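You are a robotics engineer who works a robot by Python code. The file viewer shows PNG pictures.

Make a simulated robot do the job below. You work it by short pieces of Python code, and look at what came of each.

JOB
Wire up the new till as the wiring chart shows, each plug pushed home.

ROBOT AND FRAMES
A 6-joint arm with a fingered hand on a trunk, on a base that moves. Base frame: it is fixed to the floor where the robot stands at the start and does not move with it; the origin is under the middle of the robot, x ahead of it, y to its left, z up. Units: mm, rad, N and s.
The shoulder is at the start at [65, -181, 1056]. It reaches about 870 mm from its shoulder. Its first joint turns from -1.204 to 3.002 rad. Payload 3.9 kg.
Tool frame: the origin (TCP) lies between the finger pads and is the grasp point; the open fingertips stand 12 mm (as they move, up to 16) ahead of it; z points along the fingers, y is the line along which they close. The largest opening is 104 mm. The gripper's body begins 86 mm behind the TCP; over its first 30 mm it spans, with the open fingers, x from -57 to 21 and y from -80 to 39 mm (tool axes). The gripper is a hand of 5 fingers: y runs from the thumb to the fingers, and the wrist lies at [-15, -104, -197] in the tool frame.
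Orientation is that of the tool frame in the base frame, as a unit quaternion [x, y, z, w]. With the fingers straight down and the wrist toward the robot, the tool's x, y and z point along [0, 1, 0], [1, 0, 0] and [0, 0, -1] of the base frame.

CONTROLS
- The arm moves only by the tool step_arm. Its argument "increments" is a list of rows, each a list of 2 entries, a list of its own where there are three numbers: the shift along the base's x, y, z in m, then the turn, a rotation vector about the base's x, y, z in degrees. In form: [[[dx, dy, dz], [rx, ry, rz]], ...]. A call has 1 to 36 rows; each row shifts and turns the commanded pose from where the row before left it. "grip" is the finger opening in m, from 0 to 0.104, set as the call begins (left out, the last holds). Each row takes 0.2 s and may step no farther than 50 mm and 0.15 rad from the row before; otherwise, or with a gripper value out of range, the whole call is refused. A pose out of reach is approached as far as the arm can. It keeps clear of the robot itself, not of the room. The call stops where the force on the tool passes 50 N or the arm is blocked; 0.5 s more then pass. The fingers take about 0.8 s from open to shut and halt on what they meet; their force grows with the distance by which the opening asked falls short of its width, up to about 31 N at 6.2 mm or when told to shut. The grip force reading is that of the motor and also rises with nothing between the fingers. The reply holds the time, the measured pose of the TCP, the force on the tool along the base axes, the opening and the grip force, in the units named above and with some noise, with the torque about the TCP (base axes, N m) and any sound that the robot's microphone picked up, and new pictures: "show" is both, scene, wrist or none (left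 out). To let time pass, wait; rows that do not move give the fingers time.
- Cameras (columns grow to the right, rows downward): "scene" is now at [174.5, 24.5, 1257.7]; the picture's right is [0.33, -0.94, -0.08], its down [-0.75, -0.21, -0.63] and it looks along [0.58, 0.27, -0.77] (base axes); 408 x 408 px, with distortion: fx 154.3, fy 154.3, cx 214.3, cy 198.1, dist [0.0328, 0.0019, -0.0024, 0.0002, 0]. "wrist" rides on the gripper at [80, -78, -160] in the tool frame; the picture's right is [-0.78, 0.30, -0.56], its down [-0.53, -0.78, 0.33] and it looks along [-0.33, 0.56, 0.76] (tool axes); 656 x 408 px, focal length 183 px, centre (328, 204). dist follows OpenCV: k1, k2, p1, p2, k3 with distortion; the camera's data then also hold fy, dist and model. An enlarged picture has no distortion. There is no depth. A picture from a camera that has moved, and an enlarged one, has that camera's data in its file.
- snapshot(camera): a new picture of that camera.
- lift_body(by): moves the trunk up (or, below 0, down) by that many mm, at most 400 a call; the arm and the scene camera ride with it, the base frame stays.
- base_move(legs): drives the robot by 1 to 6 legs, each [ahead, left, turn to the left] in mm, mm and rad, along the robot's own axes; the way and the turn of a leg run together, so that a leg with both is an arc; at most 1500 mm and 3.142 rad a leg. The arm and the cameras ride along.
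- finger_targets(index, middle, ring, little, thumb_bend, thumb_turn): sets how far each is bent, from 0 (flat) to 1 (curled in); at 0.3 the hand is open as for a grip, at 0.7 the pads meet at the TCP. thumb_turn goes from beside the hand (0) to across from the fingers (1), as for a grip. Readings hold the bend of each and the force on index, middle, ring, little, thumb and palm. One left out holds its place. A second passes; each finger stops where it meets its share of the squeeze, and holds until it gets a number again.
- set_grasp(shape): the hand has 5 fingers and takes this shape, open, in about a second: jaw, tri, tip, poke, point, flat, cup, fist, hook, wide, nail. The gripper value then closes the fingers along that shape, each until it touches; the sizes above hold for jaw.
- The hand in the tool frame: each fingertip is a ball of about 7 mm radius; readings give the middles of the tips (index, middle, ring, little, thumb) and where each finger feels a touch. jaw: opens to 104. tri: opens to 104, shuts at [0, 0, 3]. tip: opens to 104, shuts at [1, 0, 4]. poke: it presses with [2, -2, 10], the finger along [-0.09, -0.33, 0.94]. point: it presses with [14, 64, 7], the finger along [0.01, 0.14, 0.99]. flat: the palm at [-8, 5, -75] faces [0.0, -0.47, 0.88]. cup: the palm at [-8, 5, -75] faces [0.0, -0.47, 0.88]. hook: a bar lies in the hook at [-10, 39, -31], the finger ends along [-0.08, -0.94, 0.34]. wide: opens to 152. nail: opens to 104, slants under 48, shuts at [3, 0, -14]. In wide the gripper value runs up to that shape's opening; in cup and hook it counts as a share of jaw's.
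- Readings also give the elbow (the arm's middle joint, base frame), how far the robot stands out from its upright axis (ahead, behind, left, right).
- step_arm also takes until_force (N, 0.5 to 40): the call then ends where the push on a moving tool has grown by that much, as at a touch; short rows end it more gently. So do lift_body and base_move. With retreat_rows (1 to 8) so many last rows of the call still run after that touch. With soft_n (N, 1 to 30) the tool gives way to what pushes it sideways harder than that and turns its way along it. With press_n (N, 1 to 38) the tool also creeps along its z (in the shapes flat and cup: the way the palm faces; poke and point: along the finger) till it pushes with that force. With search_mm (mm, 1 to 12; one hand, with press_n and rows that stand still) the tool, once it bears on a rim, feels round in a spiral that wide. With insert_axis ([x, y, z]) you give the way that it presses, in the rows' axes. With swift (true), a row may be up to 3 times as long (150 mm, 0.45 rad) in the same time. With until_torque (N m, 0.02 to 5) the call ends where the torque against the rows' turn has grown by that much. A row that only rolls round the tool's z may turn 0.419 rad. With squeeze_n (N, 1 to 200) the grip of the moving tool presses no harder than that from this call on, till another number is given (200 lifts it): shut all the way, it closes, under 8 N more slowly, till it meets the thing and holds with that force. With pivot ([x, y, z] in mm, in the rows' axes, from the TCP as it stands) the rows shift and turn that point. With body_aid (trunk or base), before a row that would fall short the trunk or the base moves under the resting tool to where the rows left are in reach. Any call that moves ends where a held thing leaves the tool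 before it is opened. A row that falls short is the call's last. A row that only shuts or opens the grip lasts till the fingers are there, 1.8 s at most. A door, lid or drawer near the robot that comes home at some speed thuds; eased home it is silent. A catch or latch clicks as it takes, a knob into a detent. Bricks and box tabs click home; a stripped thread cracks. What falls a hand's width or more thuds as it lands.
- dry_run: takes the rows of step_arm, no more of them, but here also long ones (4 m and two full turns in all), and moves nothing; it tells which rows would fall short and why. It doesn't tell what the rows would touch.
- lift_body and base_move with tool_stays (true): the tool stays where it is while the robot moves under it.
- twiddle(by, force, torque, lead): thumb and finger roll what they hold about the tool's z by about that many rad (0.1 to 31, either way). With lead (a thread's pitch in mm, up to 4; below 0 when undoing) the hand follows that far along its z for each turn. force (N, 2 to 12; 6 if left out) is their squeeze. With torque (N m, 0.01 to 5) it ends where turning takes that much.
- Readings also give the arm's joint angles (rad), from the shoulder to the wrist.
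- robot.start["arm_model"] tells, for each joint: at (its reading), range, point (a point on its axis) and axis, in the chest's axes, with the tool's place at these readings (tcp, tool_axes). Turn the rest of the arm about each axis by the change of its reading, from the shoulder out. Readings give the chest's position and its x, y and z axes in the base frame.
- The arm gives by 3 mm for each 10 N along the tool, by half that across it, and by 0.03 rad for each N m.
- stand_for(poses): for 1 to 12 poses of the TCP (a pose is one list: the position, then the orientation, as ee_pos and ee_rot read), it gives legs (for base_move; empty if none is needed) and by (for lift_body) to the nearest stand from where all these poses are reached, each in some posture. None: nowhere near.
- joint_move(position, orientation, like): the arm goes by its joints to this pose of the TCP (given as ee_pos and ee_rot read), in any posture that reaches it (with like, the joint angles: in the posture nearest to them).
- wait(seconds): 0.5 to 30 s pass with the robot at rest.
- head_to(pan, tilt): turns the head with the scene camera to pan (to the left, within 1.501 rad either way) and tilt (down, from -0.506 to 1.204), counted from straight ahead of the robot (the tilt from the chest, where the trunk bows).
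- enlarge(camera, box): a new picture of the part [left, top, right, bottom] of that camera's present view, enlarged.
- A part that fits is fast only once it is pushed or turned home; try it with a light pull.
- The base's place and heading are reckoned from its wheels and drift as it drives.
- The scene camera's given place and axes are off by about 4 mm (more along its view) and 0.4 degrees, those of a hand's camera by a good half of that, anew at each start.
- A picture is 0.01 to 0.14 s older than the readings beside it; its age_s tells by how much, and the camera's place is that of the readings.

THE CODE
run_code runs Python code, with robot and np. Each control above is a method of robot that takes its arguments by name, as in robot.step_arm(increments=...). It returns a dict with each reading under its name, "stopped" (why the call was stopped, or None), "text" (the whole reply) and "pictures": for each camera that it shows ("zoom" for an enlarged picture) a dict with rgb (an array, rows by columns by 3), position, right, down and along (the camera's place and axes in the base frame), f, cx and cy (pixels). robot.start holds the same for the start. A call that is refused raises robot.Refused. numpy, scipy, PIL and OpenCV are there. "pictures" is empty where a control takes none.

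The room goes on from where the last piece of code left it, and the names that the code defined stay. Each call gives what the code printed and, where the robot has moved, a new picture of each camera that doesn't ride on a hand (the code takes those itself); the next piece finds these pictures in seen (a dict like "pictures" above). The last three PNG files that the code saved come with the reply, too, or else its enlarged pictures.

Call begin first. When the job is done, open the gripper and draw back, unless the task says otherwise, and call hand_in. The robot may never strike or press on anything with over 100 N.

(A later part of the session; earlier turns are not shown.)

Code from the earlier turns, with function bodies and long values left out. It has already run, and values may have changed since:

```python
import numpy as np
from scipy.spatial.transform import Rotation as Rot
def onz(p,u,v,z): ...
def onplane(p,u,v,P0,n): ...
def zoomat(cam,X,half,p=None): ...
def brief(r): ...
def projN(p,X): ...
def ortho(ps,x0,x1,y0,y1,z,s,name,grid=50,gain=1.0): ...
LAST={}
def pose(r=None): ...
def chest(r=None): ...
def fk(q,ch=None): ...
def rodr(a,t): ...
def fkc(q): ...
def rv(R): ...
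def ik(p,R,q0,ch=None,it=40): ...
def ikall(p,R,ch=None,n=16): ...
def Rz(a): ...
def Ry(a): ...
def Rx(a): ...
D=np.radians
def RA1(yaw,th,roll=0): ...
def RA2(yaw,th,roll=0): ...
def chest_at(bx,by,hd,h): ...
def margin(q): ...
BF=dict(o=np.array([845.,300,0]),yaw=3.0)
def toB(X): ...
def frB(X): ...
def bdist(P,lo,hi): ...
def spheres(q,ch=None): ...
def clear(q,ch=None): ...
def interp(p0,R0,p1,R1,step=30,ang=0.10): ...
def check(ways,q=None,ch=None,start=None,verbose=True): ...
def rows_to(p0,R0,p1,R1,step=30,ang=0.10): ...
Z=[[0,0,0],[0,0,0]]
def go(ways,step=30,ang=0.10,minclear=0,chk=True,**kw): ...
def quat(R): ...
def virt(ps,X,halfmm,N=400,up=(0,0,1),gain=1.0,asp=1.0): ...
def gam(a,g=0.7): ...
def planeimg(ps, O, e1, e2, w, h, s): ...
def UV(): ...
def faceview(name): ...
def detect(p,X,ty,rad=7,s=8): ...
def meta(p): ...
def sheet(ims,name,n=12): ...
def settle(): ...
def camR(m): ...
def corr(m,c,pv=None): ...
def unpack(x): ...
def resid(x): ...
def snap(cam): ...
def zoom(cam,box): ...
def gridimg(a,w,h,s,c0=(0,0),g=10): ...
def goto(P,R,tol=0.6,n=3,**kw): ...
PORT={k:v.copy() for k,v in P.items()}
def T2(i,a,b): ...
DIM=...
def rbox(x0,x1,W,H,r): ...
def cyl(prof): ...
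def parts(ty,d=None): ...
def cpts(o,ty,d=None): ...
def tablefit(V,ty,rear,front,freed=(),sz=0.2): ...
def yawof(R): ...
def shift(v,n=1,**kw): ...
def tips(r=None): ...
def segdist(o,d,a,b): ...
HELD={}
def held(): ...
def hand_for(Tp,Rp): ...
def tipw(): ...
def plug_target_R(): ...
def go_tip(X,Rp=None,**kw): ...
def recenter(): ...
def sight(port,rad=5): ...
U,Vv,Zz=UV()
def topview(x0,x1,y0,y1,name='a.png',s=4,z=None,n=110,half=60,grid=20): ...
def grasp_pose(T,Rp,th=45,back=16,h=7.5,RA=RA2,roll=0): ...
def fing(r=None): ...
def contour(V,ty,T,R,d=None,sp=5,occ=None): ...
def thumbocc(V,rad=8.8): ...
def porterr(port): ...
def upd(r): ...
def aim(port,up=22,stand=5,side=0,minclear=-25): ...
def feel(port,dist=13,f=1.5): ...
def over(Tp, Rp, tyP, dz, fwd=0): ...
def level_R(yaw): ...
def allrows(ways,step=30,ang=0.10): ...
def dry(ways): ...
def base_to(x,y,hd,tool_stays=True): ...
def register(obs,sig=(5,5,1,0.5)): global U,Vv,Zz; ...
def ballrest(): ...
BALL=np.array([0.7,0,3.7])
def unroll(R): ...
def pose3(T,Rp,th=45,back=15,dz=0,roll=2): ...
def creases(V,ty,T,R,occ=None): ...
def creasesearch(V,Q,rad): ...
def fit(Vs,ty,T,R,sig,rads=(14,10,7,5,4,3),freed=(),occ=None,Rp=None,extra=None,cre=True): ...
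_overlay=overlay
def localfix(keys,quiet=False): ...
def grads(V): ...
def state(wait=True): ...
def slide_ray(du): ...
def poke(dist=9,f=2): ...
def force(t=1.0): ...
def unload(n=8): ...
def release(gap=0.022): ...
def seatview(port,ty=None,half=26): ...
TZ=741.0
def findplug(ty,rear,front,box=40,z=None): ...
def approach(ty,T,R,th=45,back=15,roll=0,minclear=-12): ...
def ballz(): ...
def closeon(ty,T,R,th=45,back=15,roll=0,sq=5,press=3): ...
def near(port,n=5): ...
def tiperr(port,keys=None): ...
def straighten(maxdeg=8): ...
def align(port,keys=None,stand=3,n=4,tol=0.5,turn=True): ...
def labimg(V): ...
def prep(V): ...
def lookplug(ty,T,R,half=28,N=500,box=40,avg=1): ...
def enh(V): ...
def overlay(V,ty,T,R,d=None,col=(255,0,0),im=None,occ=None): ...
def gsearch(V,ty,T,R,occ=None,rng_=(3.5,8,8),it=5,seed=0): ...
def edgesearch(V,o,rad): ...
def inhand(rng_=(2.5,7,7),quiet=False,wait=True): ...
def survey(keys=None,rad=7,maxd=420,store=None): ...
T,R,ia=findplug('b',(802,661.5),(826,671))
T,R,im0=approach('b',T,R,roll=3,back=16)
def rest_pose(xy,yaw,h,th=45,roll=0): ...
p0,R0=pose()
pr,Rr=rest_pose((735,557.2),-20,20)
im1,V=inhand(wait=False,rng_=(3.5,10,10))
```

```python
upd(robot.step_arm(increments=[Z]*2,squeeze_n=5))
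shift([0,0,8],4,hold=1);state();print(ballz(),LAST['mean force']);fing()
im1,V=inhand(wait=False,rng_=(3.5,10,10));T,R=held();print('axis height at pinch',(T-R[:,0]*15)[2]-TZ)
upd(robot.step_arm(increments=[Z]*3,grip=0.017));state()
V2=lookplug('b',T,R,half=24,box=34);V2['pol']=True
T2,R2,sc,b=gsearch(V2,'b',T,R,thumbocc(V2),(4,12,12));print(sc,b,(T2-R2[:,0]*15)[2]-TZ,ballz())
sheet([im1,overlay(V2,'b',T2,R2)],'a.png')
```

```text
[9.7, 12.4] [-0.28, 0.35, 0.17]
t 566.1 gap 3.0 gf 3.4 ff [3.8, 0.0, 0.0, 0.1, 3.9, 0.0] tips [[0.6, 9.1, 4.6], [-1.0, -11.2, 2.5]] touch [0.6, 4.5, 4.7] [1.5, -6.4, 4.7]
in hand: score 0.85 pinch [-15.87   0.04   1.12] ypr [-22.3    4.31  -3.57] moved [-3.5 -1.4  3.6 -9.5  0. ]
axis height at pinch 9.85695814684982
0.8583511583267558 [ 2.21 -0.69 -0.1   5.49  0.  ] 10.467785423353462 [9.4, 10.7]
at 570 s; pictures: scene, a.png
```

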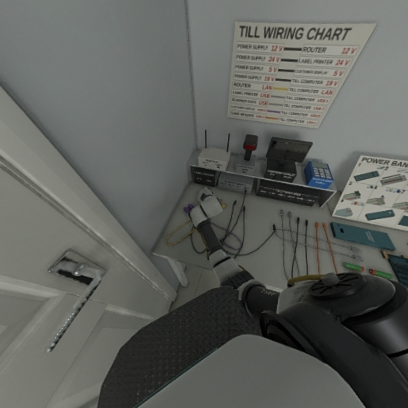

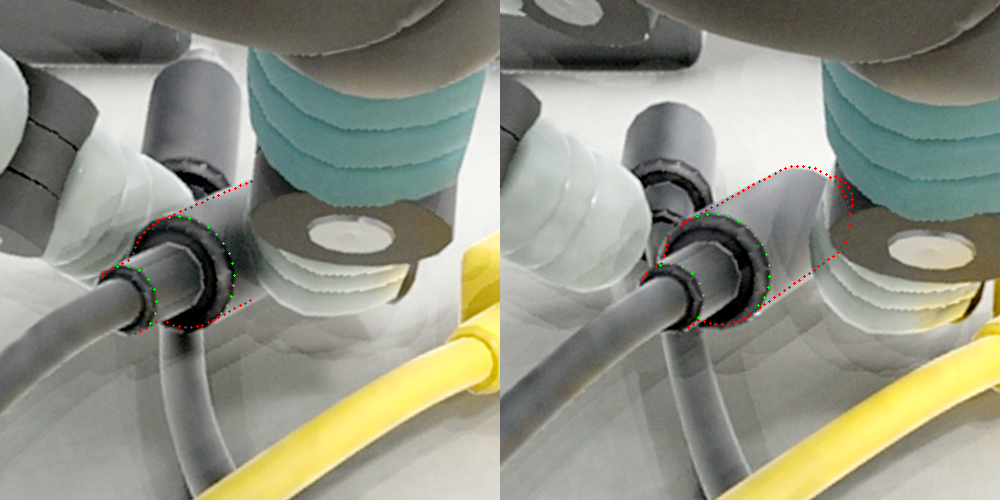

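```python
def pinch_report():
    t=LAST.get('touch');c=tips()
    if t and t[0] and t[4]:
        Rm=pose()[1];d=[(Rm@(np.array(t[i])-c[j]))[2] for i,j in((0,0),(4,1))];print('contact below ball centre',-np.round(d,1))
r=shift([0,0,-2.5],4,until_force=1.5,hold=1);state();print(ballz())
r=upd(robot.step_arm(increments=[Z]*4,grip=0.0,squeeze_n=12));fing();state();pinch_report()
p,Rm=pose();HELD.update(ty='b',T=Rm.T@(T2-p),R=Rm.T@R2,k=0.8);y=HELD['R'][:,1];HELD['T']=HELD['T']+y*((tips().mean(0)-HELD['T'])@y)
shift([0,0,12],4,hold=1);fing();pinch_report()
im1,V=inhand(rng_=(3.5,10,10));HELD['k']=0.5
sheet([im1],'a.png')
```

```text
>> 571.8 stopped in row 5: the force on the tool changed by as much as was asked; the commanded pos {}
[7.8, 8.6]
t 573.6 gap 0.1 gf 11.6 ff [16.1, 0.1, 0.2, 0.1, 12.1, 0.0] tips [[1.8, 11.1, 5.0], [-2.2, -7.1, 2.8]] touch [1.7, 8.7, 5.0] [-2.1, -1.8, 2.1]
contact below ball centre [-0.1 -1. ]
t 575.5 gap 0.1 gf 4.4 ff [0.4, 0.0, 0.1, 0.0, 0.1, 0.0] tips [[2.4, 5.8, 4.1], [-1.1, -4.8, 2.9]] touch [-0.9, 7.9, -11.9] None
in hand: score 0.12 pinch [-12.    -0.56  -3.24] ypr [-27.84   9.12  -4.66] moved [ -2.8  -2.4   5.7 -10.2   0. ]
at 576 s; pictures: scene, a.png
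```

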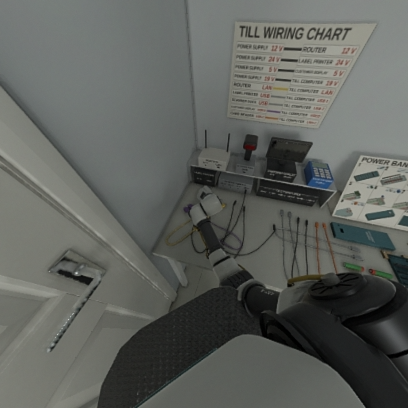

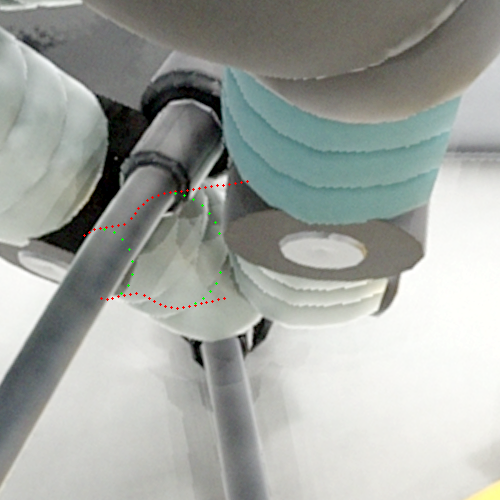

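```python
shift([0,0,-8],4,until_force=1.5)
upd(robot.step_arm(increments=[Z]*4,grip=0.024));shift([0,0,16],4,hold=1);state()
X=np.array([740,556,749.]);Va=prep(virt(zoomat('wrist',X,50),X,36,500))
go(([770,600,840],RA2(0,15)));state()
Vb=prep(virt(zoomat('wrist',X,50),X,40,500,up=(1,0,0)))
sheet([enh(Va),enh(Vb)],'a.png')
```

```text
at 584 s; pictures: scene, a.png
```

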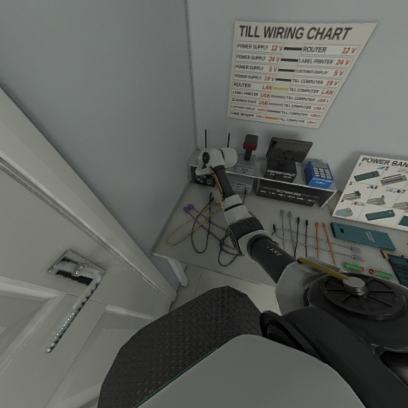

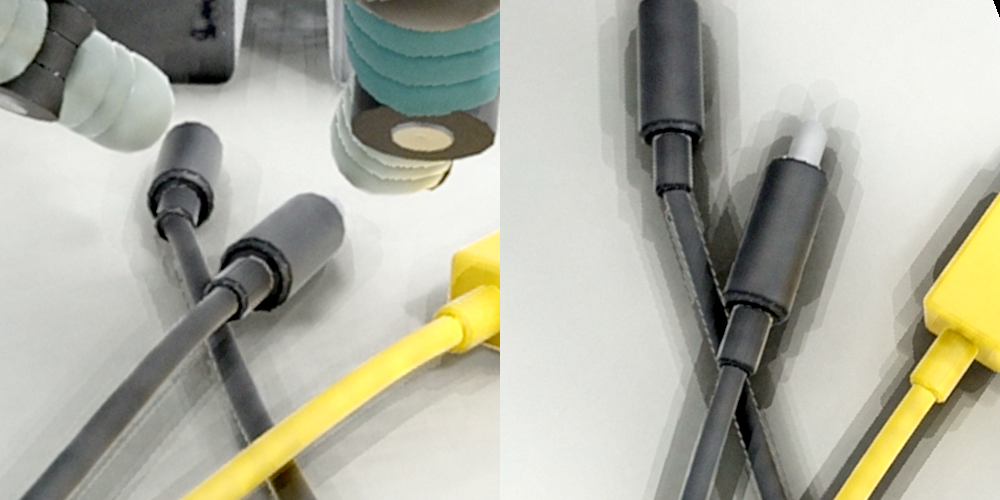

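```python
def fit2(Vs,ty,V,rear,front,zr=None,zf=None,sig=(2,2,1.5,.02,.08,.05)):
    H=DIM[ty]['H'];top=0 if ty=='b' else H/2
    a=onz(V,*rear,(zr or TZ+H/2)+top)-[0,0,top];b=onz(V,*front,(zf or TZ+H/2)+top)-[0,0,top];d=b-a
    R=Rz(np.arctan2(d[1],d[0]))@Ry(-np.arctan2(d[2],np.hypot(d[0],d[1])));T=(a+b)/2+R[:,0]*DIM[ty]['L']/2
    T,R,_,x=fit(Vs,ty,T,R,list(sig),rads=(20,14,10,7,5,4,3),cre=False)
    print('plug',T,'ypr',np.degrees(Rot.from_matrix(R).as_euler('ZYX')),'axis height front/mid/rear',[round(float((T-R[:,0]*s)[2]-TZ),1) for s in (0,15,25.8)])
    return T,R
T,R=fit2([Va,Vb],'b',Vb,(257,300),(300,165),zr=TZ+7.5)
sheet([overlay(Va,'b',T,R),overlay(Vb,'b',T,R)],'a.png')
```

```text
plug [753.99 547.97 747.31] ypr [-16.16   4.45  -0.02] axis height front/mid/rear [6.3, 7.5, 8.3]
at 584 s; pictures: a.png
```

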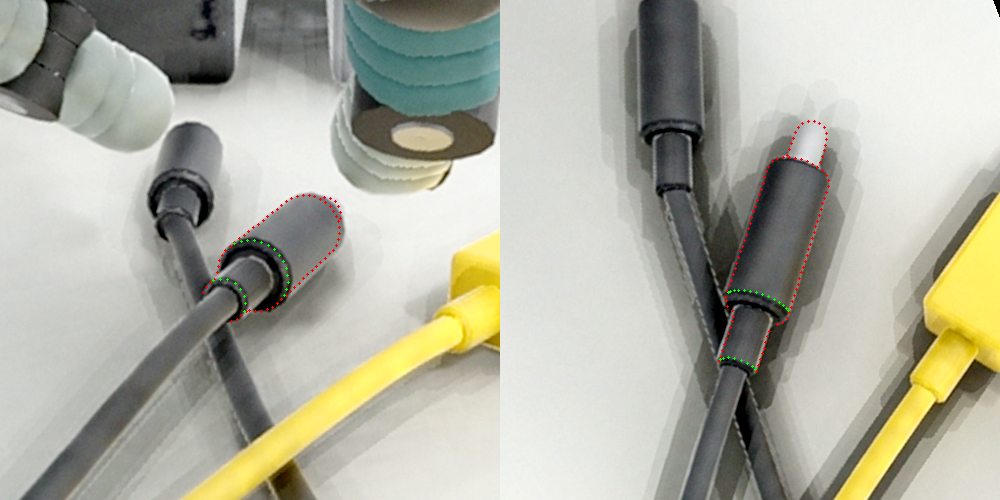

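```python
def depth(n=5):
    s=[]
    for i in range(n):
        r=upd(robot.step_arm(increments=[Z])) if False else upd(robot.wait(seconds=0.5));t=r.get('touch')
        if t and t[0] and t[4]:s.append([t[0],t[4]])
    if not s: print('no touch');return None
    m=np.mean(s,0);n_=-(HELD['R'][:,2]-0) if HELD['ty']!='b' else np.cross(HELD['R'][:,0],[0,1,0])*-1
    n_=n_/np.linalg.norm(n_);n_*=np.sign(n_[2]);d=(m-np.array([[1.0,0,4.0],[-0.3,0,2.8]]))@n_
    print('touch',m.round(1).tolist(),'depth',d.round(2),'mean %.2f'%d.mean(),'gf',r['gripper_force']);return d.mean()
upd(robot.step_arm(increments=[Z],grip=0.018))
pg,Rg=pose3(T,R,back=17,dz=0,roll=3)
go([(pg+[0,0,40],Rg),(pg+[0,0,14],Rg)],minclear=-12);settle();state()
V=lookplug('b',T,R);T,R,_,x=fit(V,'b',T,R,[1,2,.5,.01,.01,.05],occ=thumbocc(V),cre=False);print(x);im0=overlay(V,'b',T,R)
pg,Rg=pose3(T,R,back=17,dz=0,roll=3)
go((pg+[0,0,4]-Rg[:,1]*tips().mean(0)[1],Rg),chk=False)
r=shift([0,0,-8],8,until_force=2);state();print(ballz(),r['finger forces'])
im1=enh(lookplug('b',T,R,half=24,box=34))
r=upd(robot.step_arm(increments=[Z]*4,grip=0.0,squeeze_n=6,press_n=2,insert_axis=[0,0,-1]));fing();state();print(ballz())
p,Rm=pose();HELD.update(ty='b',T=Rm.T@(T-p),R=Rm.T@R,k=0.5);y=HELD['R'][:,1];HELD['T']=HELD['T']+y*((tips().mean(0)-HELD['T'])@y)
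shift([0,0,8],3,hold=1);fing();depth(4)
im2,V=inhand(rng_=(3.5,10,10),wait=True)
sheet([im0,im1,im2],'a.png')
```

```text
[-0.5   0.13  0.65 -0.   -0.   -0.  ]
  >> 590.5 stopped in row 8: the force on the tool changed by as much as was asked; the commanded pos {}
[8.7, 7.4] [0.0, 0.0, 0.0, 0.0, 0.1, 0.0]
t 592.8 gap 0.0 gf 4.9 ff [7.6, 0.0, 0.0, 0.0, 7.6, 0.0] tips [[0.8, 7.2, 4.9], [-0.7, -10.4, 4.2]] touch [3.7, 2.7, 7.4] [1.0, -5.5, 6.0]
[9.6, 10.1]
t 594.6 gap 0.0 gf 5.3 ff [0.1, 0.0, 0.0, 0.1, 0.0, 0.0] tips [[2.0, 3.8, 4.1], [-2.0, -7.1, 3.6]] touch None None
no touch
in hand: score 0.13 pinch [-16.41   0.41   2.63] ypr [-14.81   2.94   0.1 ] moved [ 2.6  0.  -2.2  3.4  0. ]
at 597 s; pictures: scene, a.png
```

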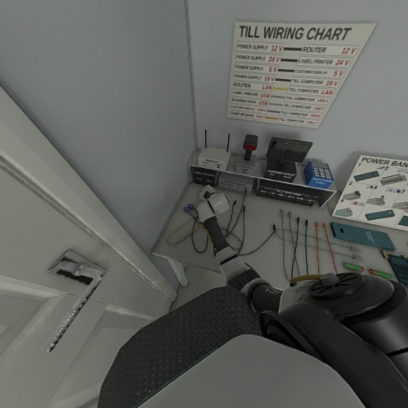

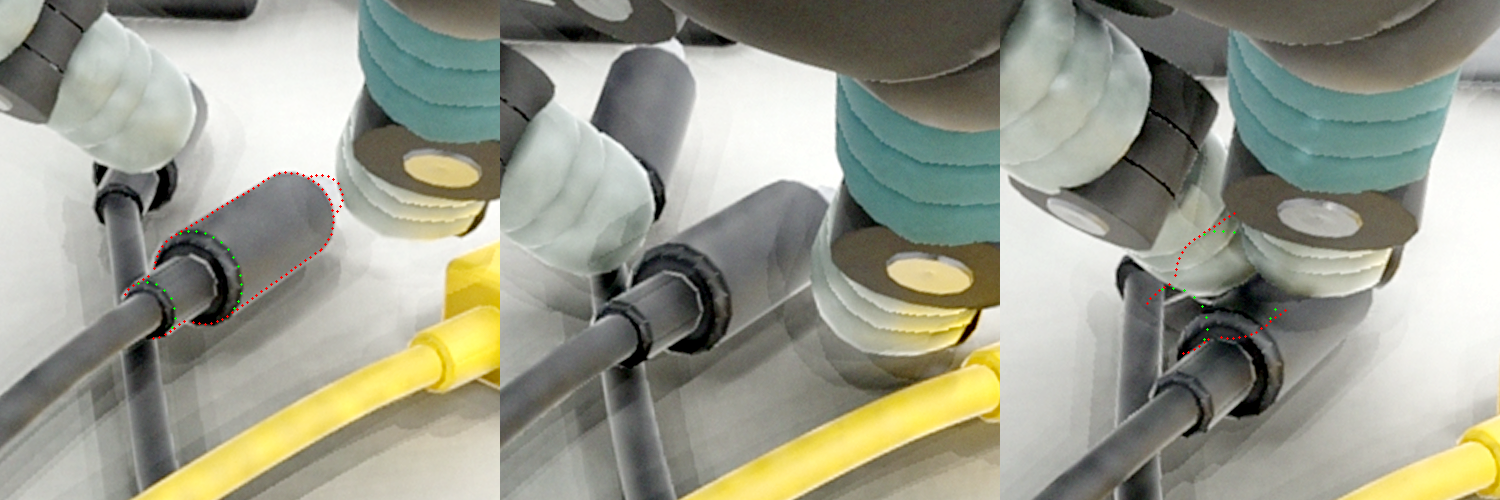

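```python
upd(robot.step_arm(increments=[Z]*2,grip=0.02))
go(([770,590,840],RA2(0,15)));state()
X=np.array([745,535,749.]);Vb=prep(virt(zoomat('wrist',X,60),X,50,700,up=(1,0,0)))
sheet([enh(Vb)],'a.png')
```

```text
at 602 s; pictures: scene, a.png
```

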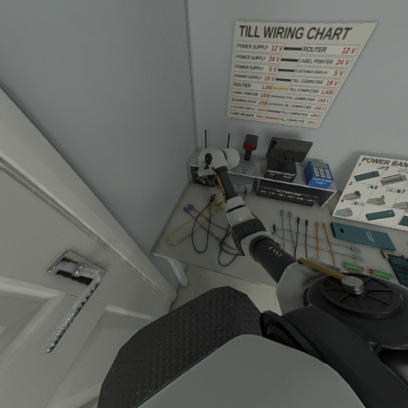

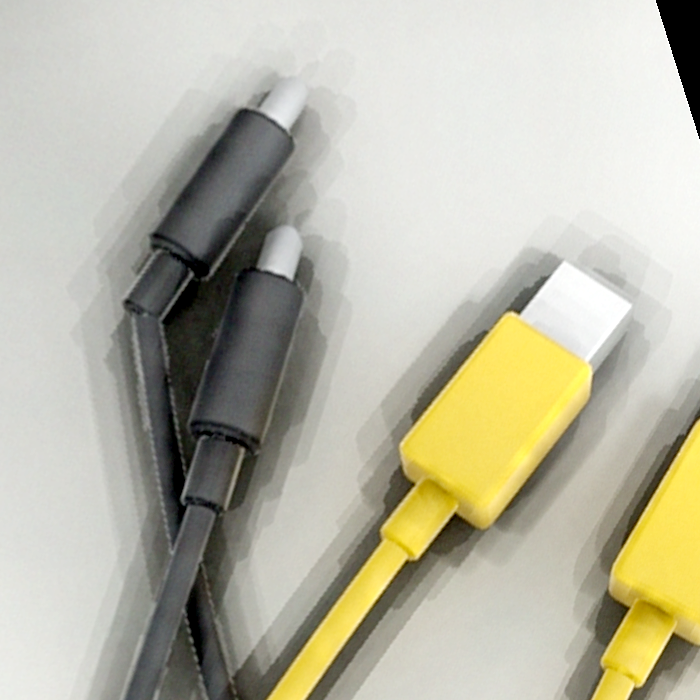

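```python
Tr,Rr=fit2([Vb],'b',Vb,(180,255),(268,122),sig=(2,2,.3,.01,.015,.05))
Tl,Rl=fit2([Vb],'b',Vb,(226,435),(270,280),sig=(2,2,.3,.01,.03,.05))
Ty,Ry_=fit2([Vb],'l',Vb,(440,470),(550,340),sig=(2,2,.3,.01,.015,.05))
ims=[overlay(Vb,'b',Tr,Rr)];_overlay(Vb,'b',Tl,Rl,None,(255,0,0),ims[0],None);_overlay(Vb,'l',Ty,Ry_,None,(255,0,0),ims[0],None)
def closeon(ty,T,R,th=45,back=15,roll=3,sq=6,press=4):
    pg,Rg=grasp_pose(T,R,th,back,7.5,RA2,roll)
    go((pg+[0,0,4]-Rg[:,1]*tips().mean(0)[1],Rg),chk=False)
    r=shift([0,0,-9],9,until_force=2.5)
    r=upd(robot.step_arm(increments=[Z]*2,press_n=press,insert_axis=[0,0,-1]))
    r=upd(robot.step_arm(increments=[Z]*4,grip=0.0,squeeze_n=sq,press_n=press,insert_axis=[0,0,-1]));fing();state(False)
    p,Rm=pose();print('ball z',ballz());HELD.update(ty=ty,T=Rm.T@(T-p),R=Rm.T@R,k=0.5)
    y=HELD['R'][:,1];HELD['T']=HELD['T']+y*((tips().mean(0)-HELD['T'])@y)
upd(robot.step_arm(increments=[Z],grip=0.017))
T,R,im0=approach('b',Tr,Rr,roll=3,back=10)
closeon('b',T,R,back=10)
p0,R0=pose();pr,Rr_=rest_pose((785,590),15,12)
go([(p0+[0,0,7],R0),(pr,Rr_)],step=14,ang=0.12,minclear=-12);fing()
shift([0,0,-5],4,until_force=1.5);upd(robot.step_arm(increments=[Z]*2,grip=0.02));shift([0,0,20],2)
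go(([770,590,840],RA2(0,15)));state()
X=np.array([750,550,749.]);Vb=prep(virt(zoomat('wrist',X,70),X,60,700,up=(1,0,0)))
sheet([enh(Vb)],'a.png')
```

```text
plug [783.55 547.96 746.17] ypr [-31.1   -0.05   0.01] axis height front/mid/rear [5.2, 5.2, 5.1]
plug [757.34 546.88 746.17] ypr [-15.49   0.17   0.06] axis height front/mid/rear [5.2, 5.2, 5.2]
plug [744.06 506.47 747.9 ] ypr [-38.71  -1.01  -0.31] axis height front/mid/rear [6.9, 6.6, 6.4]
every row is in reach
refit [-0.31 -1.56  1.21  0.   -0.01 -0.01] tips [[0.1, 15.3, 4.0], [0.0, -15.9, 3.6]]
  >> 609.1 stopped in row 8: the force on the tool changed by as much as was asked; the commanded pos {}
t 611.7 gap 4.1 gf 6.1 ff [8.4, 0.1, 0.0, 0.1, 6.2, 0.0] tips [[0.6, 8.8, 4.0], [-0.9, -12.1, 2.7]] touch [2.3, 5.9, 6.4] [0.3, -6.9, 4.8]
ball z [5.7, 6.6]
t 613.9 gap 4.9 gf 3.3 ff [4.4, 0.0, 0.1, 0.1, 4.4, 0.0] tips [[0.8, 7.7, 4.2], [-0.9, -12.1, 2.7]] touch [2.4, 2.9, 5.0] [0.8, -6.8, 5.3]
  >> 615.4 stopped in row 4: the force on the tool changed by as much as was asked; the commanded pos {}
at 620 s; pictures: scene, a.png
```

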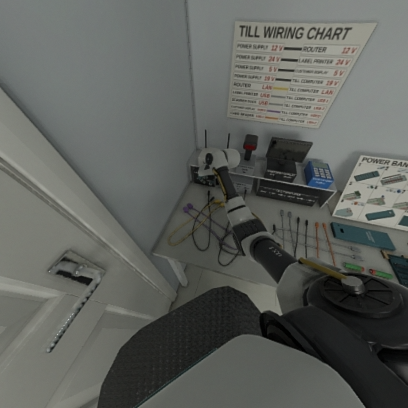

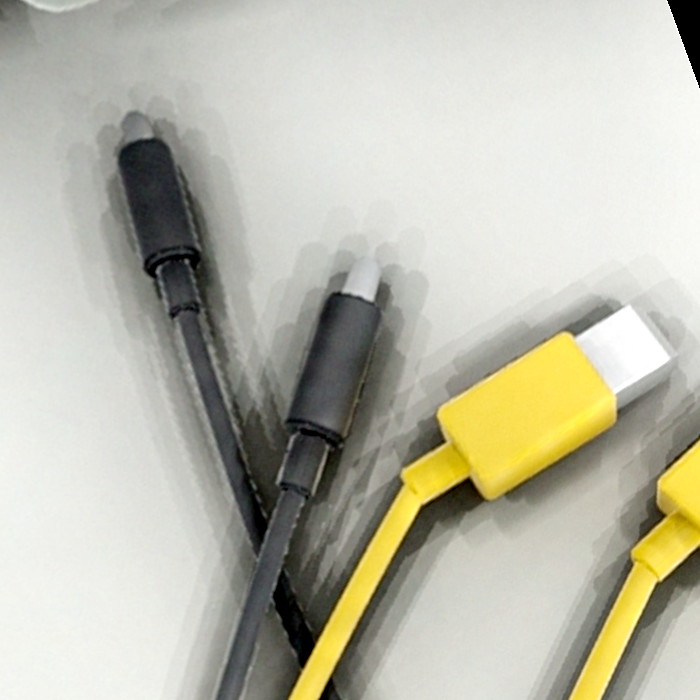

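```python
Tl,Rl=fit2([Vb],'b',Vb,(315,433),(356,303),sig=(2,2,.3,.01,.02,.05))
Ty,Ry_=fit2([Vb],'l',Vb,(462,448),(592,368),sig=(2,2,.3,.01,.015,.05))
def benchmap(name='a.png',y0=-200,y1=740,s=1.5,pan=-0.75):
    robot.head_to(pan=pan,tilt=0.75);S=snap('scene')
    tiles=[zoomat('scene',[x,y,745],42,S) for x in (760,560) for y in np.arange(y1-100,y0,-190)]
    ortho([S]+tiles,360,900,y0,y1,746,s,name,gain=1.5)
go(([790,560,1000],RA2(20,30)))
benchmap()
```

```text
plug [759.99 549.56 746.14] ypr [-16.45   0.1   -0.  ] axis height front/mid/rear [5.1, 5.2, 5.2]
plug [742.88 509.3  747.67] ypr [-59.95  -0.39  -0.29] axis height front/mid/rear [6.7, 6.6, 6.5]
at 623 s; pictures: scene, a.png
```

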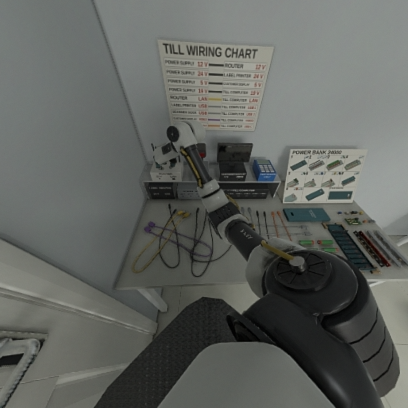

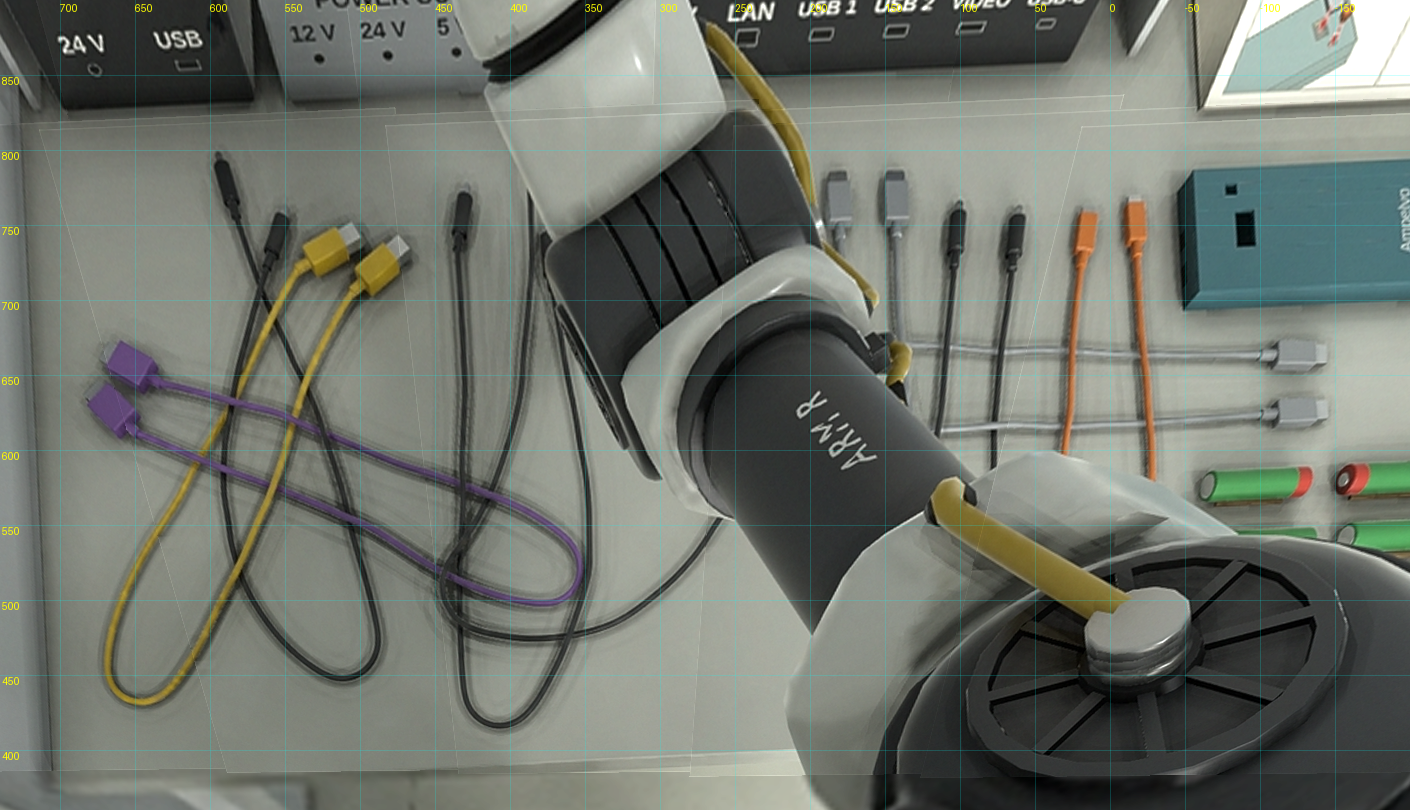

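```python
upd(robot.step_arm(increments=[Z],grip=0.018))
T,R,im0=approach('b',Tl,Rl,roll=3,back=14)
Vy=lookplug('l',Ty,Ry_,half=35,box=45);Ty,Ry_,_,x=fit(Vy,'l',Ty,Ry_,[2,2,.5,.01,.01,.1],occ=thumbocc(Vy),cre=False,rads=(20,14,10,7,5,3));print(x);im1=overlay(Vy,'l',Ty,Ry_)
closeon('b',T,R,back=14)
def putdown(xy,yaw,h,pitch=0,lift=24,gap=0.019):
    p0,R0=pose();c0=p0+R0@BALL;pr,Rr_=rest_pose(xy,yaw,h,th=45-pitch)
    up=max(lift,h+6)
    go([(p0+[0,0,TZ+up-c0[2]],R0),(pr+[0,0,up-h],Rr_),(pr+[0,0,1],Rr_)],step=12,ang=0.10,minclear=-15);fing()
    upd(robot.step_arm(increments=[Z]*3,grip=gap));state();Rp=Rz(D(yaw))@Ry(D(pitch));c=pr+Rr_@BALL
    return c+Rp[:,0]*14,Rp
sup=Ty+Ry_[:,0]*5.5;yaw=-25;xy=sup[:2]+23*np.array([np.cos(D(yaw)),np.sin(D(yaw))])
T,R=putdown(xy,yaw,12.5,pitch=10)
shift([0,0,14],3,hold=1);state()
Va=lookplug('b',T,R,half=30,box=42)
sheet([im0,im1,overlay(Va,'b',T,R)],'a.png')
```

```text
every row is in reach
refit [ 0.58 -0.36  0.76 -0.    0.01 -0.02] tips [[-0.3, 15.6, 4.9], [-0.4, -17.1, 3.0]]
[ 1.96  1.55 -1.24 -0.02  0.    0.01]
  >> 628.4 stopped in row 4: the force on the tool changed by as much as was asked; the commanded pos {}
t 631.1 gap 2.9 gf 5.9 ff [6.8, 0.0, 0.1, 0.0, 6.1, 0.0] tips [[0.2, 8.1, 5.2], [-0.7, -11.9, 3.5]] touch [1.3, 3.0, 6.0] [2.0, -6.9, 5.3]
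ball z [7.6, 8.2]
t 633.3 gap 2.9 gf 6.3 ff [5.5, 0.1, 0.1, 0.0, 5.2, 0.0] tips [[0.2, 8.1, 5.2], [0.9, -11.9, 3.1]] touch [2.2, 2.7, 5.6] [3.3, -6.3, 4.7]
at 637 s; pictures: scene, a.png
```

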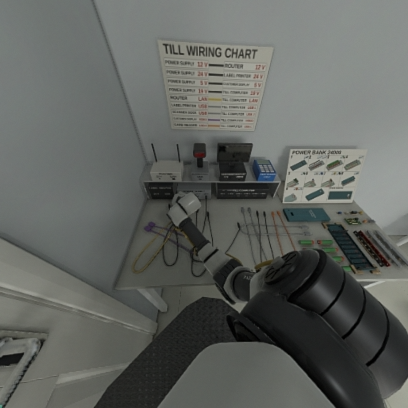

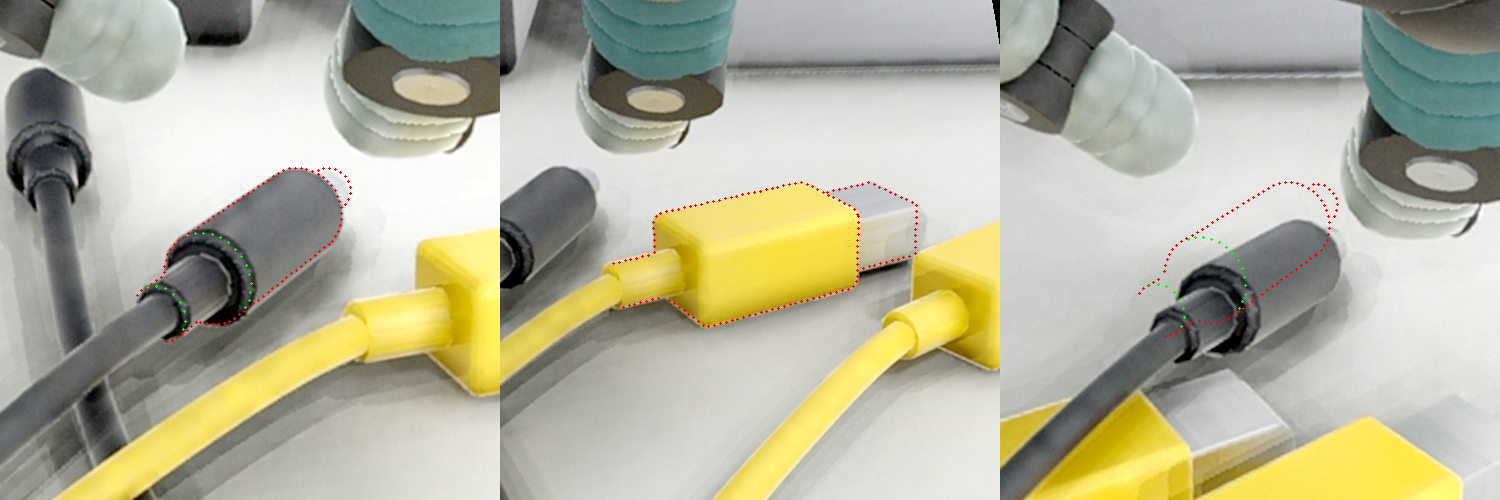

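```python
p0,R0=pose();X=T-R[:,0]*13-Zz*4
go((p0+[5,35,55],RA2(-10,15)));state()
Vb=prep(virt(zoomat('wrist',X,45),X,34,500,up=(1,0,0)))
Va['pol']=True;T1,R1,sc,b=gsearch(Va,'b',T-Zz*4,R,None,(3,10,8));Va['pol']=False;print(sc,b)
sheet([overlay(Va,'b',T1,R1),overlay(Vb,'b',T1,R1)],'a.png')
```

```text
0.8920382305623202 [ 1.68 -0.17  3.46 -0.3   0.  ]
at 639 s; pictures: scene, a.png
```

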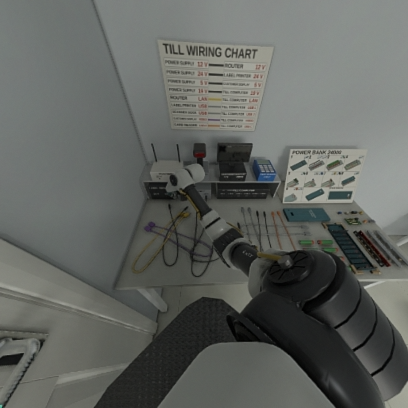

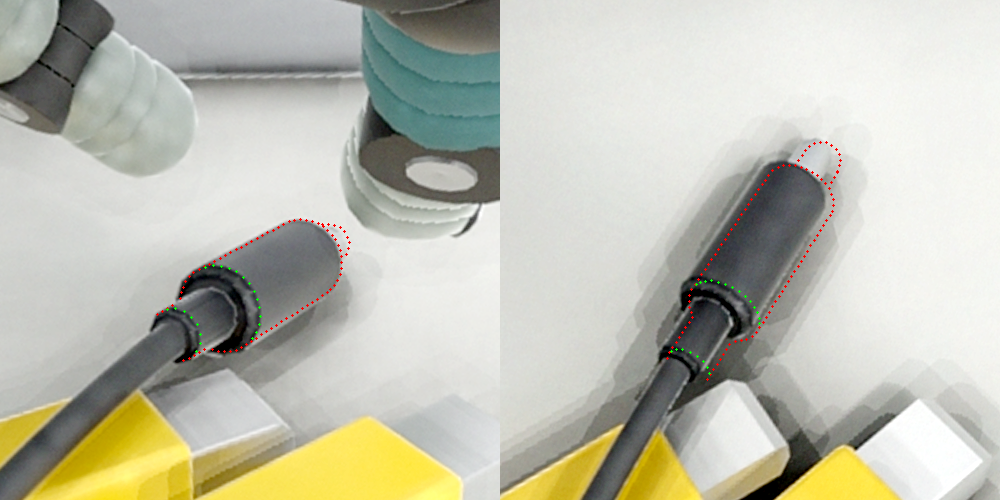

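```python
T,R,_,x=fit([Va,Vb],'b',T1,R1,[2,2,1.5,.02,.05,.05],rads=(14,10,7,5,4,3),cre=False)
def describe(T,R):print('plug',T,'ypr',np.degrees(Rot.from_matrix(R).as_euler('ZYX')),'axis height front/mid/rear',[round(float((T-R[:,0]*s)[2]-TZ),1) for s in (0,15,25.8)])
describe(T,R)
def settouch(ty,T,R,back=15,roll=2,th=45):
    pg,Rg=pose3(T,R,th=th,back=back,dz=0,roll=roll)
    go([(pg+[0,0,35],Rg),(pg+[0,0,15],Rg)],minclear=-15);settle();state()
    V=lookplug(ty,T,R);T,R,_,x=fit(V,ty,T,R,[1,2,.5,.01,.02,.05],occ=thumbocc(V),cre=False);describe(T,R);im0=overlay(V,ty,T,R)
    pg,Rg=pose3(T,R,th=th,back=back,dz=0,roll=roll)
    go((pg+[0,0,4]-Rg[:,1]*tips().mean(0)[1],Rg),chk=False)
    r=shift([0,0,-8],10,until_force=1.5);state();print('balls',ballz(),r['finger forces'],r.get('touch'))
    return T,R,im0
T,R,im0=settouch('b',T,R)
V=lookplug('b',T,R,half=24,box=34);V['pol']=True;T2,R2,sc,b=gsearch(V,'b',T,R,thumbocc(V),(2.5,6,6));describe(T2,R2)
p,Rm=pose();print('pinch',R2.T@(p+Rm@tips().mean(0)-T2))
sheet([im0,overlay(V,'b',T2,R2)],'a.png')
```

```text
plug [782.78 487.76 744.36] ypr [-24.54  13.57   0.11] axis height front/mid/rear [3.4, 6.9, 9.4]
plug [782.22 487.65 744.91] ypr [-25.25  13.23  -0.09] axis height front/mid/rear [3.9, 7.3, 9.8]
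  >> 644.0 stopped in row 8: the force on the tool changed by as much as was asked; the commanded pos {}
balls [9.3, 8.2] [0.1, 0.0, 0.0, 0.0, 0.4, 0.0] [None, None, None, None, [3.2, -21.4, 12.4]]
plug [782.91 488.13 746.13] ypr [-25.23  13.32  -0.08] axis height front/mid/rear [5.1, 8.6, 11.1]
pinch [-13.71   1.62   0.46]
at 645 s; pictures: scene, a.png
```

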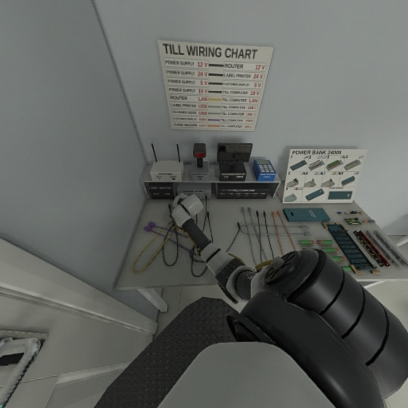

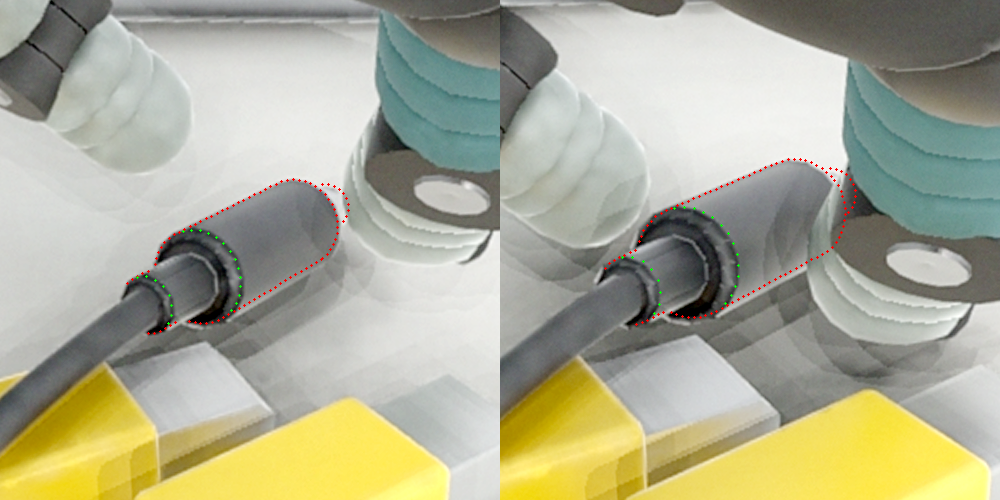

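```python
def closehere(ty,T,R,sq=4):
    r=upd(robot.step_arm(increments=[Z]*4,grip=0.0,squeeze_n=sq));fing();state(False)
    p,Rm=pose();HELD.update(ty=ty,T=Rm.T@(T-p),R=Rm.T@R,k=0.5);y=HELD['R'][:,1];HELD['T']=HELD['T']+y*((tips().mean(0)-HELD['T'])@y)
shift(-pose()[1][:,1]*1.0+Zz*0.3,1,hold=1)
closehere('b',T2,R2);d=depth(4)
im1,V=inhand(rng_=(3,7,7))
sheet([im1],'a.png')
```

```text
t 646.8 gap 1.7 gf 4.9 ff [5.0, 0.0, 0.1, 0.0, 4.9, 0.1] tips [[0.7, 8.6, 5.0], [-0.9, -12.3, 3.4]] touch [2.4, 4.9, 4.8] [1.4, -5.9, 4.4]
touch [[2.1, 5.1, 5.0], [0.9, -6.2, 4.1]] depth [1.49 1.8 ] mean 1.64 gf 3.6
in hand: score 0.78 pinch [-12.56  -0.33   0.16] ypr [-24.96  10.58   0.03] moved [-0.9  1.4 -2.4 -0.1  0. ]
at 649 s; pictures: scene, a.png
```

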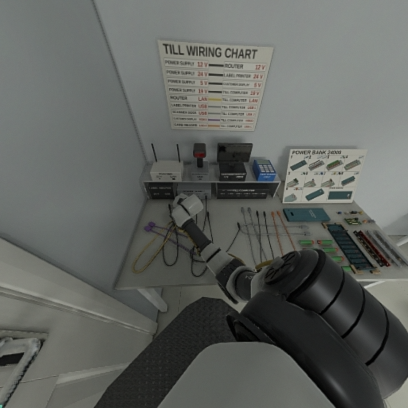

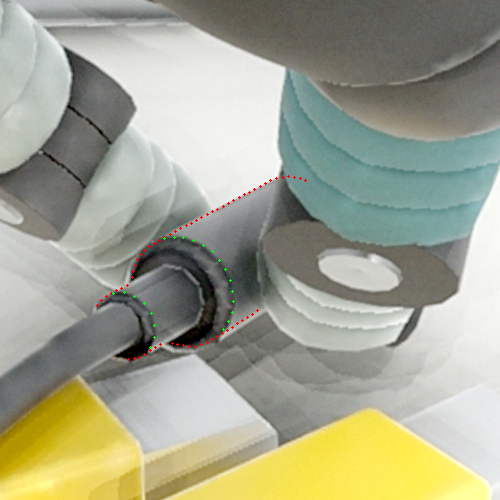

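```python
upd(robot.step_arm(increments=[Z]*3,grip=0.018));shift([0,0,4],2,hold=1);state()
V=lookplug('b',T2,R2,half=24,box=34);V['pol']=True;T2,R2,sc,b=gsearch(V,'b',T2,R2,thumbocc(V),(2.5,6,6));describe(T2,R2)
pg,Rg=pose3(T2,R2,th=52,back=19,dz=0,roll=-1)
go((pg+[0,0,3]-Rg[:,1]*tips().mean(0)[1],Rg),chk=False,ang=0.06)
r=shift([0,0,-7],10,until_force=1.5);state();print('balls',ballz(),r['finger forces'],r.get('touch'))
V=lookplug('b',T2,R2,half=24,box=34);V['pol']=True;T2,R2,sc,b=gsearch(V,'b',T2,R2,thumbocc(V),(2.5,6,6));describe(T2,R2)
p,Rm=pose();pin=R2.T@(p+Rm@tips().mean(0)-T2);print('pinch',pin);im0=overlay(V,'b',T2,R2)
closehere('b',T2,R2);d=depth(4)
im1,V=inhand(rng_=(3,7,7))
sheet([im0,im1],'a.png')
```

```text
plug [782.54 488.13 745.61] ypr [-24.    11.41   0.18] axis height front/mid/rear [4.6, 7.6, 9.7]
  >> 655.5 stopped in row 8: the force on the tool changed by as much as was asked; the commanded pos {}
balls [5.5, 8.5] [0.0, 0.0, 0.0, 0.1, 0.0, 0.0] None
plug [782.39 487.71 745.49] ypr [-24.84  11.9    0.01] axis height front/mid/rear [4.5, 7.6, 9.8]
pinch [-18.65   1.01  -1.37]
t 657.5 gap 4.1 gf 2.8 ff [4.9, 0.1, 0.1, 0.1, 3.6, 0.0] tips [[0.9, 10.8, 5.2], [0.9, -11.6, 2.7]] touch [1.9, 6.2, 6.9] [1.9, -5.9, 3.0]
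touch [[2.0, 7.1, 7.2], [0.6, -5.9, 3.2]] depth [2.73 0.92] mean 1.83 gf 3.5
in hand: score 0.89 pinch [-18.79  -0.07  -1.35] ypr [-23.29  11.51   0.37] moved [ 0.1  0.  -0.2  1.5  0. ]
at 660 s; pictures: scene, a.png
```

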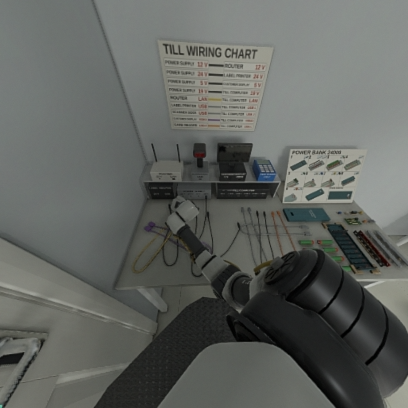

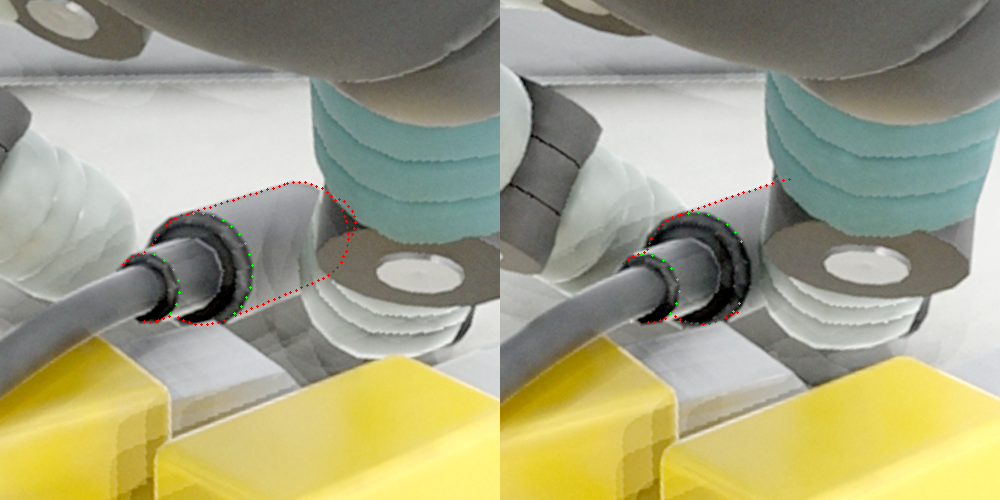

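```python
shift([0,0,7],3,hold=1);fing();d=depth(3)
upd(robot.step_arm(increments=[Z]*3,grip=0.0,squeeze_n=12));fing();d=depth(3)
im1,V=inhand()
sheet([im1],'a.png')
```

```text
t 661.0 gap 4.0 gf 3.3 ff [3.5, 0.0, 0.1, 0.0, 3.5, 0.0] tips [[0.9, 10.8, 5.2], [0.9, -11.6, 2.7]] touch [1.0, 4.6, 4.7] [1.1, -5.9, 2.8]
touch [[1.3, 5.1, 4.7], [1.0, -5.9, 3.1]] depth [0.66 1.24] mean 0.95 gf 2.9
t 663.2 gap 3.6 gf 6.5 ff [5.8, 0.0, 0.1, 0.1, 5.6, 0.0] tips [[1.2, 8.5, 4.6], [1.0, -12.1, 2.5]] touch [1.2, 4.1, 4.0] [1.7, -5.7, 3.0]
touch [[1.2, 5.0, 3.7], [1.0, -5.8, 2.9]] depth [-0.03  1.07] mean 0.52 gf 5.1
in hand: score 0.81 pinch [-17.47  -0.68  -1.46] ypr [-24.57   9.04   0.2 ] moved [-0.1  0.5 -3.1 -1.2  0. ]
at 665 s; pictures: scene, a.png
```

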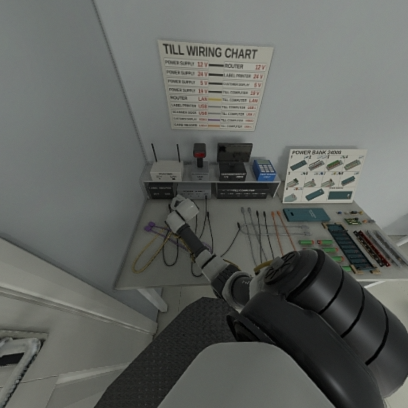

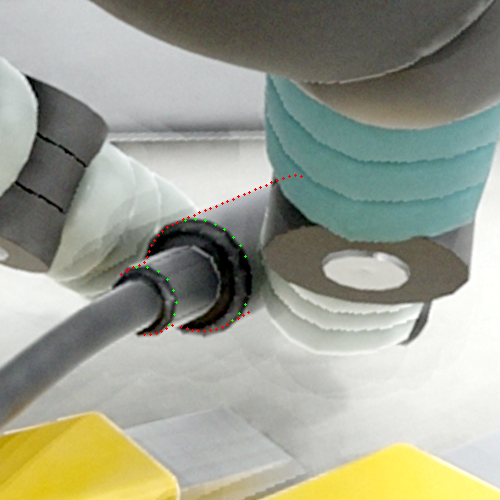

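```python
def carry(port,stand=7,via=None,step=12,minclear=-15):
    Rp=plug_target_R() if HELD['ty']!='b' else level_R(BF['yaw'])
    pn,Rn=hand_for(PORT[port]-U*(DIM[HELD['ty']]['Lt']+stand),Rp);ways=(via or [])+[(pn-U*12,Rn),(pn,Rn)]
    t=dry(ways).split('\n')[0]
    if 'every row' not in t: raise RuntimeError(t)
    go(ways,step=step,ang=0.09,minclear=minclear);settle();fing()
upd(robot.step_arm(increments=[Z],grip=0.0,squeeze_n=20))
carry('PS24')
im,e=align('PS24',n=4);fing()
sheet([im],'a.png')
```

```text
t 668.3 gap 4.1 gf 9.1 ff [8.8, 0.0, 0.1, 0.0, 8.7, 0.0] tips [[0.3, 9.2, 5.4], [0.2, -11.4, 3.7]] touch [0.8, 4.8, 4.1] [-0.4, -6.4, 2.6]
in hand: score 0.80 pinch [-15.91   0.05  -1.69] ypr [0.78 0.27 1.45] moved [-0.4 -0.2  0.4 -2.   0. ]
local ['PS5', 'PUSB'] [-0.57 -0.45  0.02] rms 0.37
  tip error [-6.07 -0.54 -1.19]
in hand: score 0.80 pinch [-15.75   0.11  -1.72] ypr [ 2.21 -0.29  1.51] moved [-0.1  0.1 -0.2 -0.1  0. ]
local ['PS5', 'PUSB'] [-1.44  0.09  0.4 ] rms 0.45
  tip error [-3.47 -1.85  0.2 ]
in hand: score 0.82 pinch [-15.88   0.13  -1.71] ypr [ 2.18 -0.28  1.47] moved [ 0.1 -0.   0.3  0.3  0. ]
local ['PS5', 'PUSB'] [-0.71 -0.6   0.2 ] rms 0.32
  tip error [-3.25  0.57 -0.91]
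in hand: score 0.82 pinch [-15.83   0.1   -1.71] ypr [ 1.65 -0.86  1.5 ] moved [-0.1  0.1 -0.5 -0.3  0. ]
local ['PS5', 'PUSB'] [ 0.22 -0.85 -0.51] rms 0.16
  tip error [-2.59 -1.19  0.71]
t 673.5 gap 4.1 gf 9.3 ff [9.0, 0.0, 0.0, 0.1, 8.8, 0.0] tips [[0.3, 9.2, 5.4], [0.2, -11.4, 3.7]] touch [1.5, 4.5, 4.6] [0.4, -6.0, 3.2]
at 674 s; pictures: scene, a.png
```

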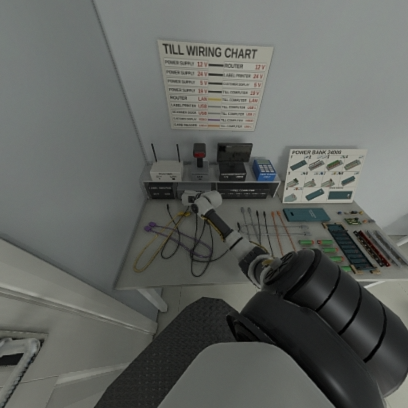

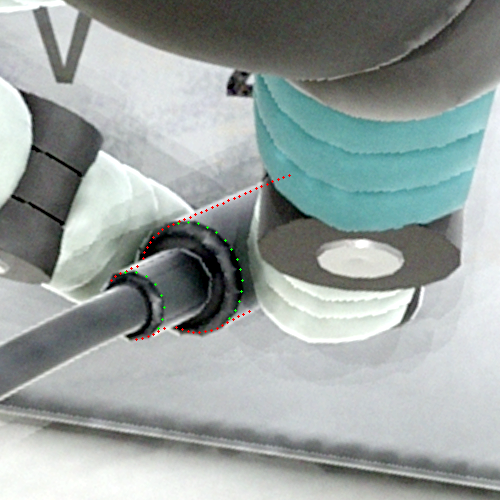

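```python
def feelin(port,e,f=3,gain=0.6,dist=9):
    shift(-gain*(Vv*e[1]+Zz*e[2]),1)
    r=shift(U*dist,int(dist*1.5),until_force=f)
    im,e=tiperr(port);print('  force',np.array(LAST['mean force'])@Rz(D(BF['yaw'])));return im,e
im,e=feelin('PS24',e)
sheet([im],'a.png')
```

```text
>> 676.5 stopped in row 10: the force on the tool changed by as much as was asked; the commanded po {}
in hand: score 0.79 pinch [-17.31   0.14  -1.11] ypr [2.68 0.86 1.52] moved [ 0.4 -0.1  1.6  1.   0. ]
local ['PS5', 'PUSB'] [-0.26  0.41 -0.66] rms 0.14
  tip error [ 3.01 -0.34 -0.53]
  force [-1.22  0.07  0.05]
at 677 s; pictures: scene, a.png
```

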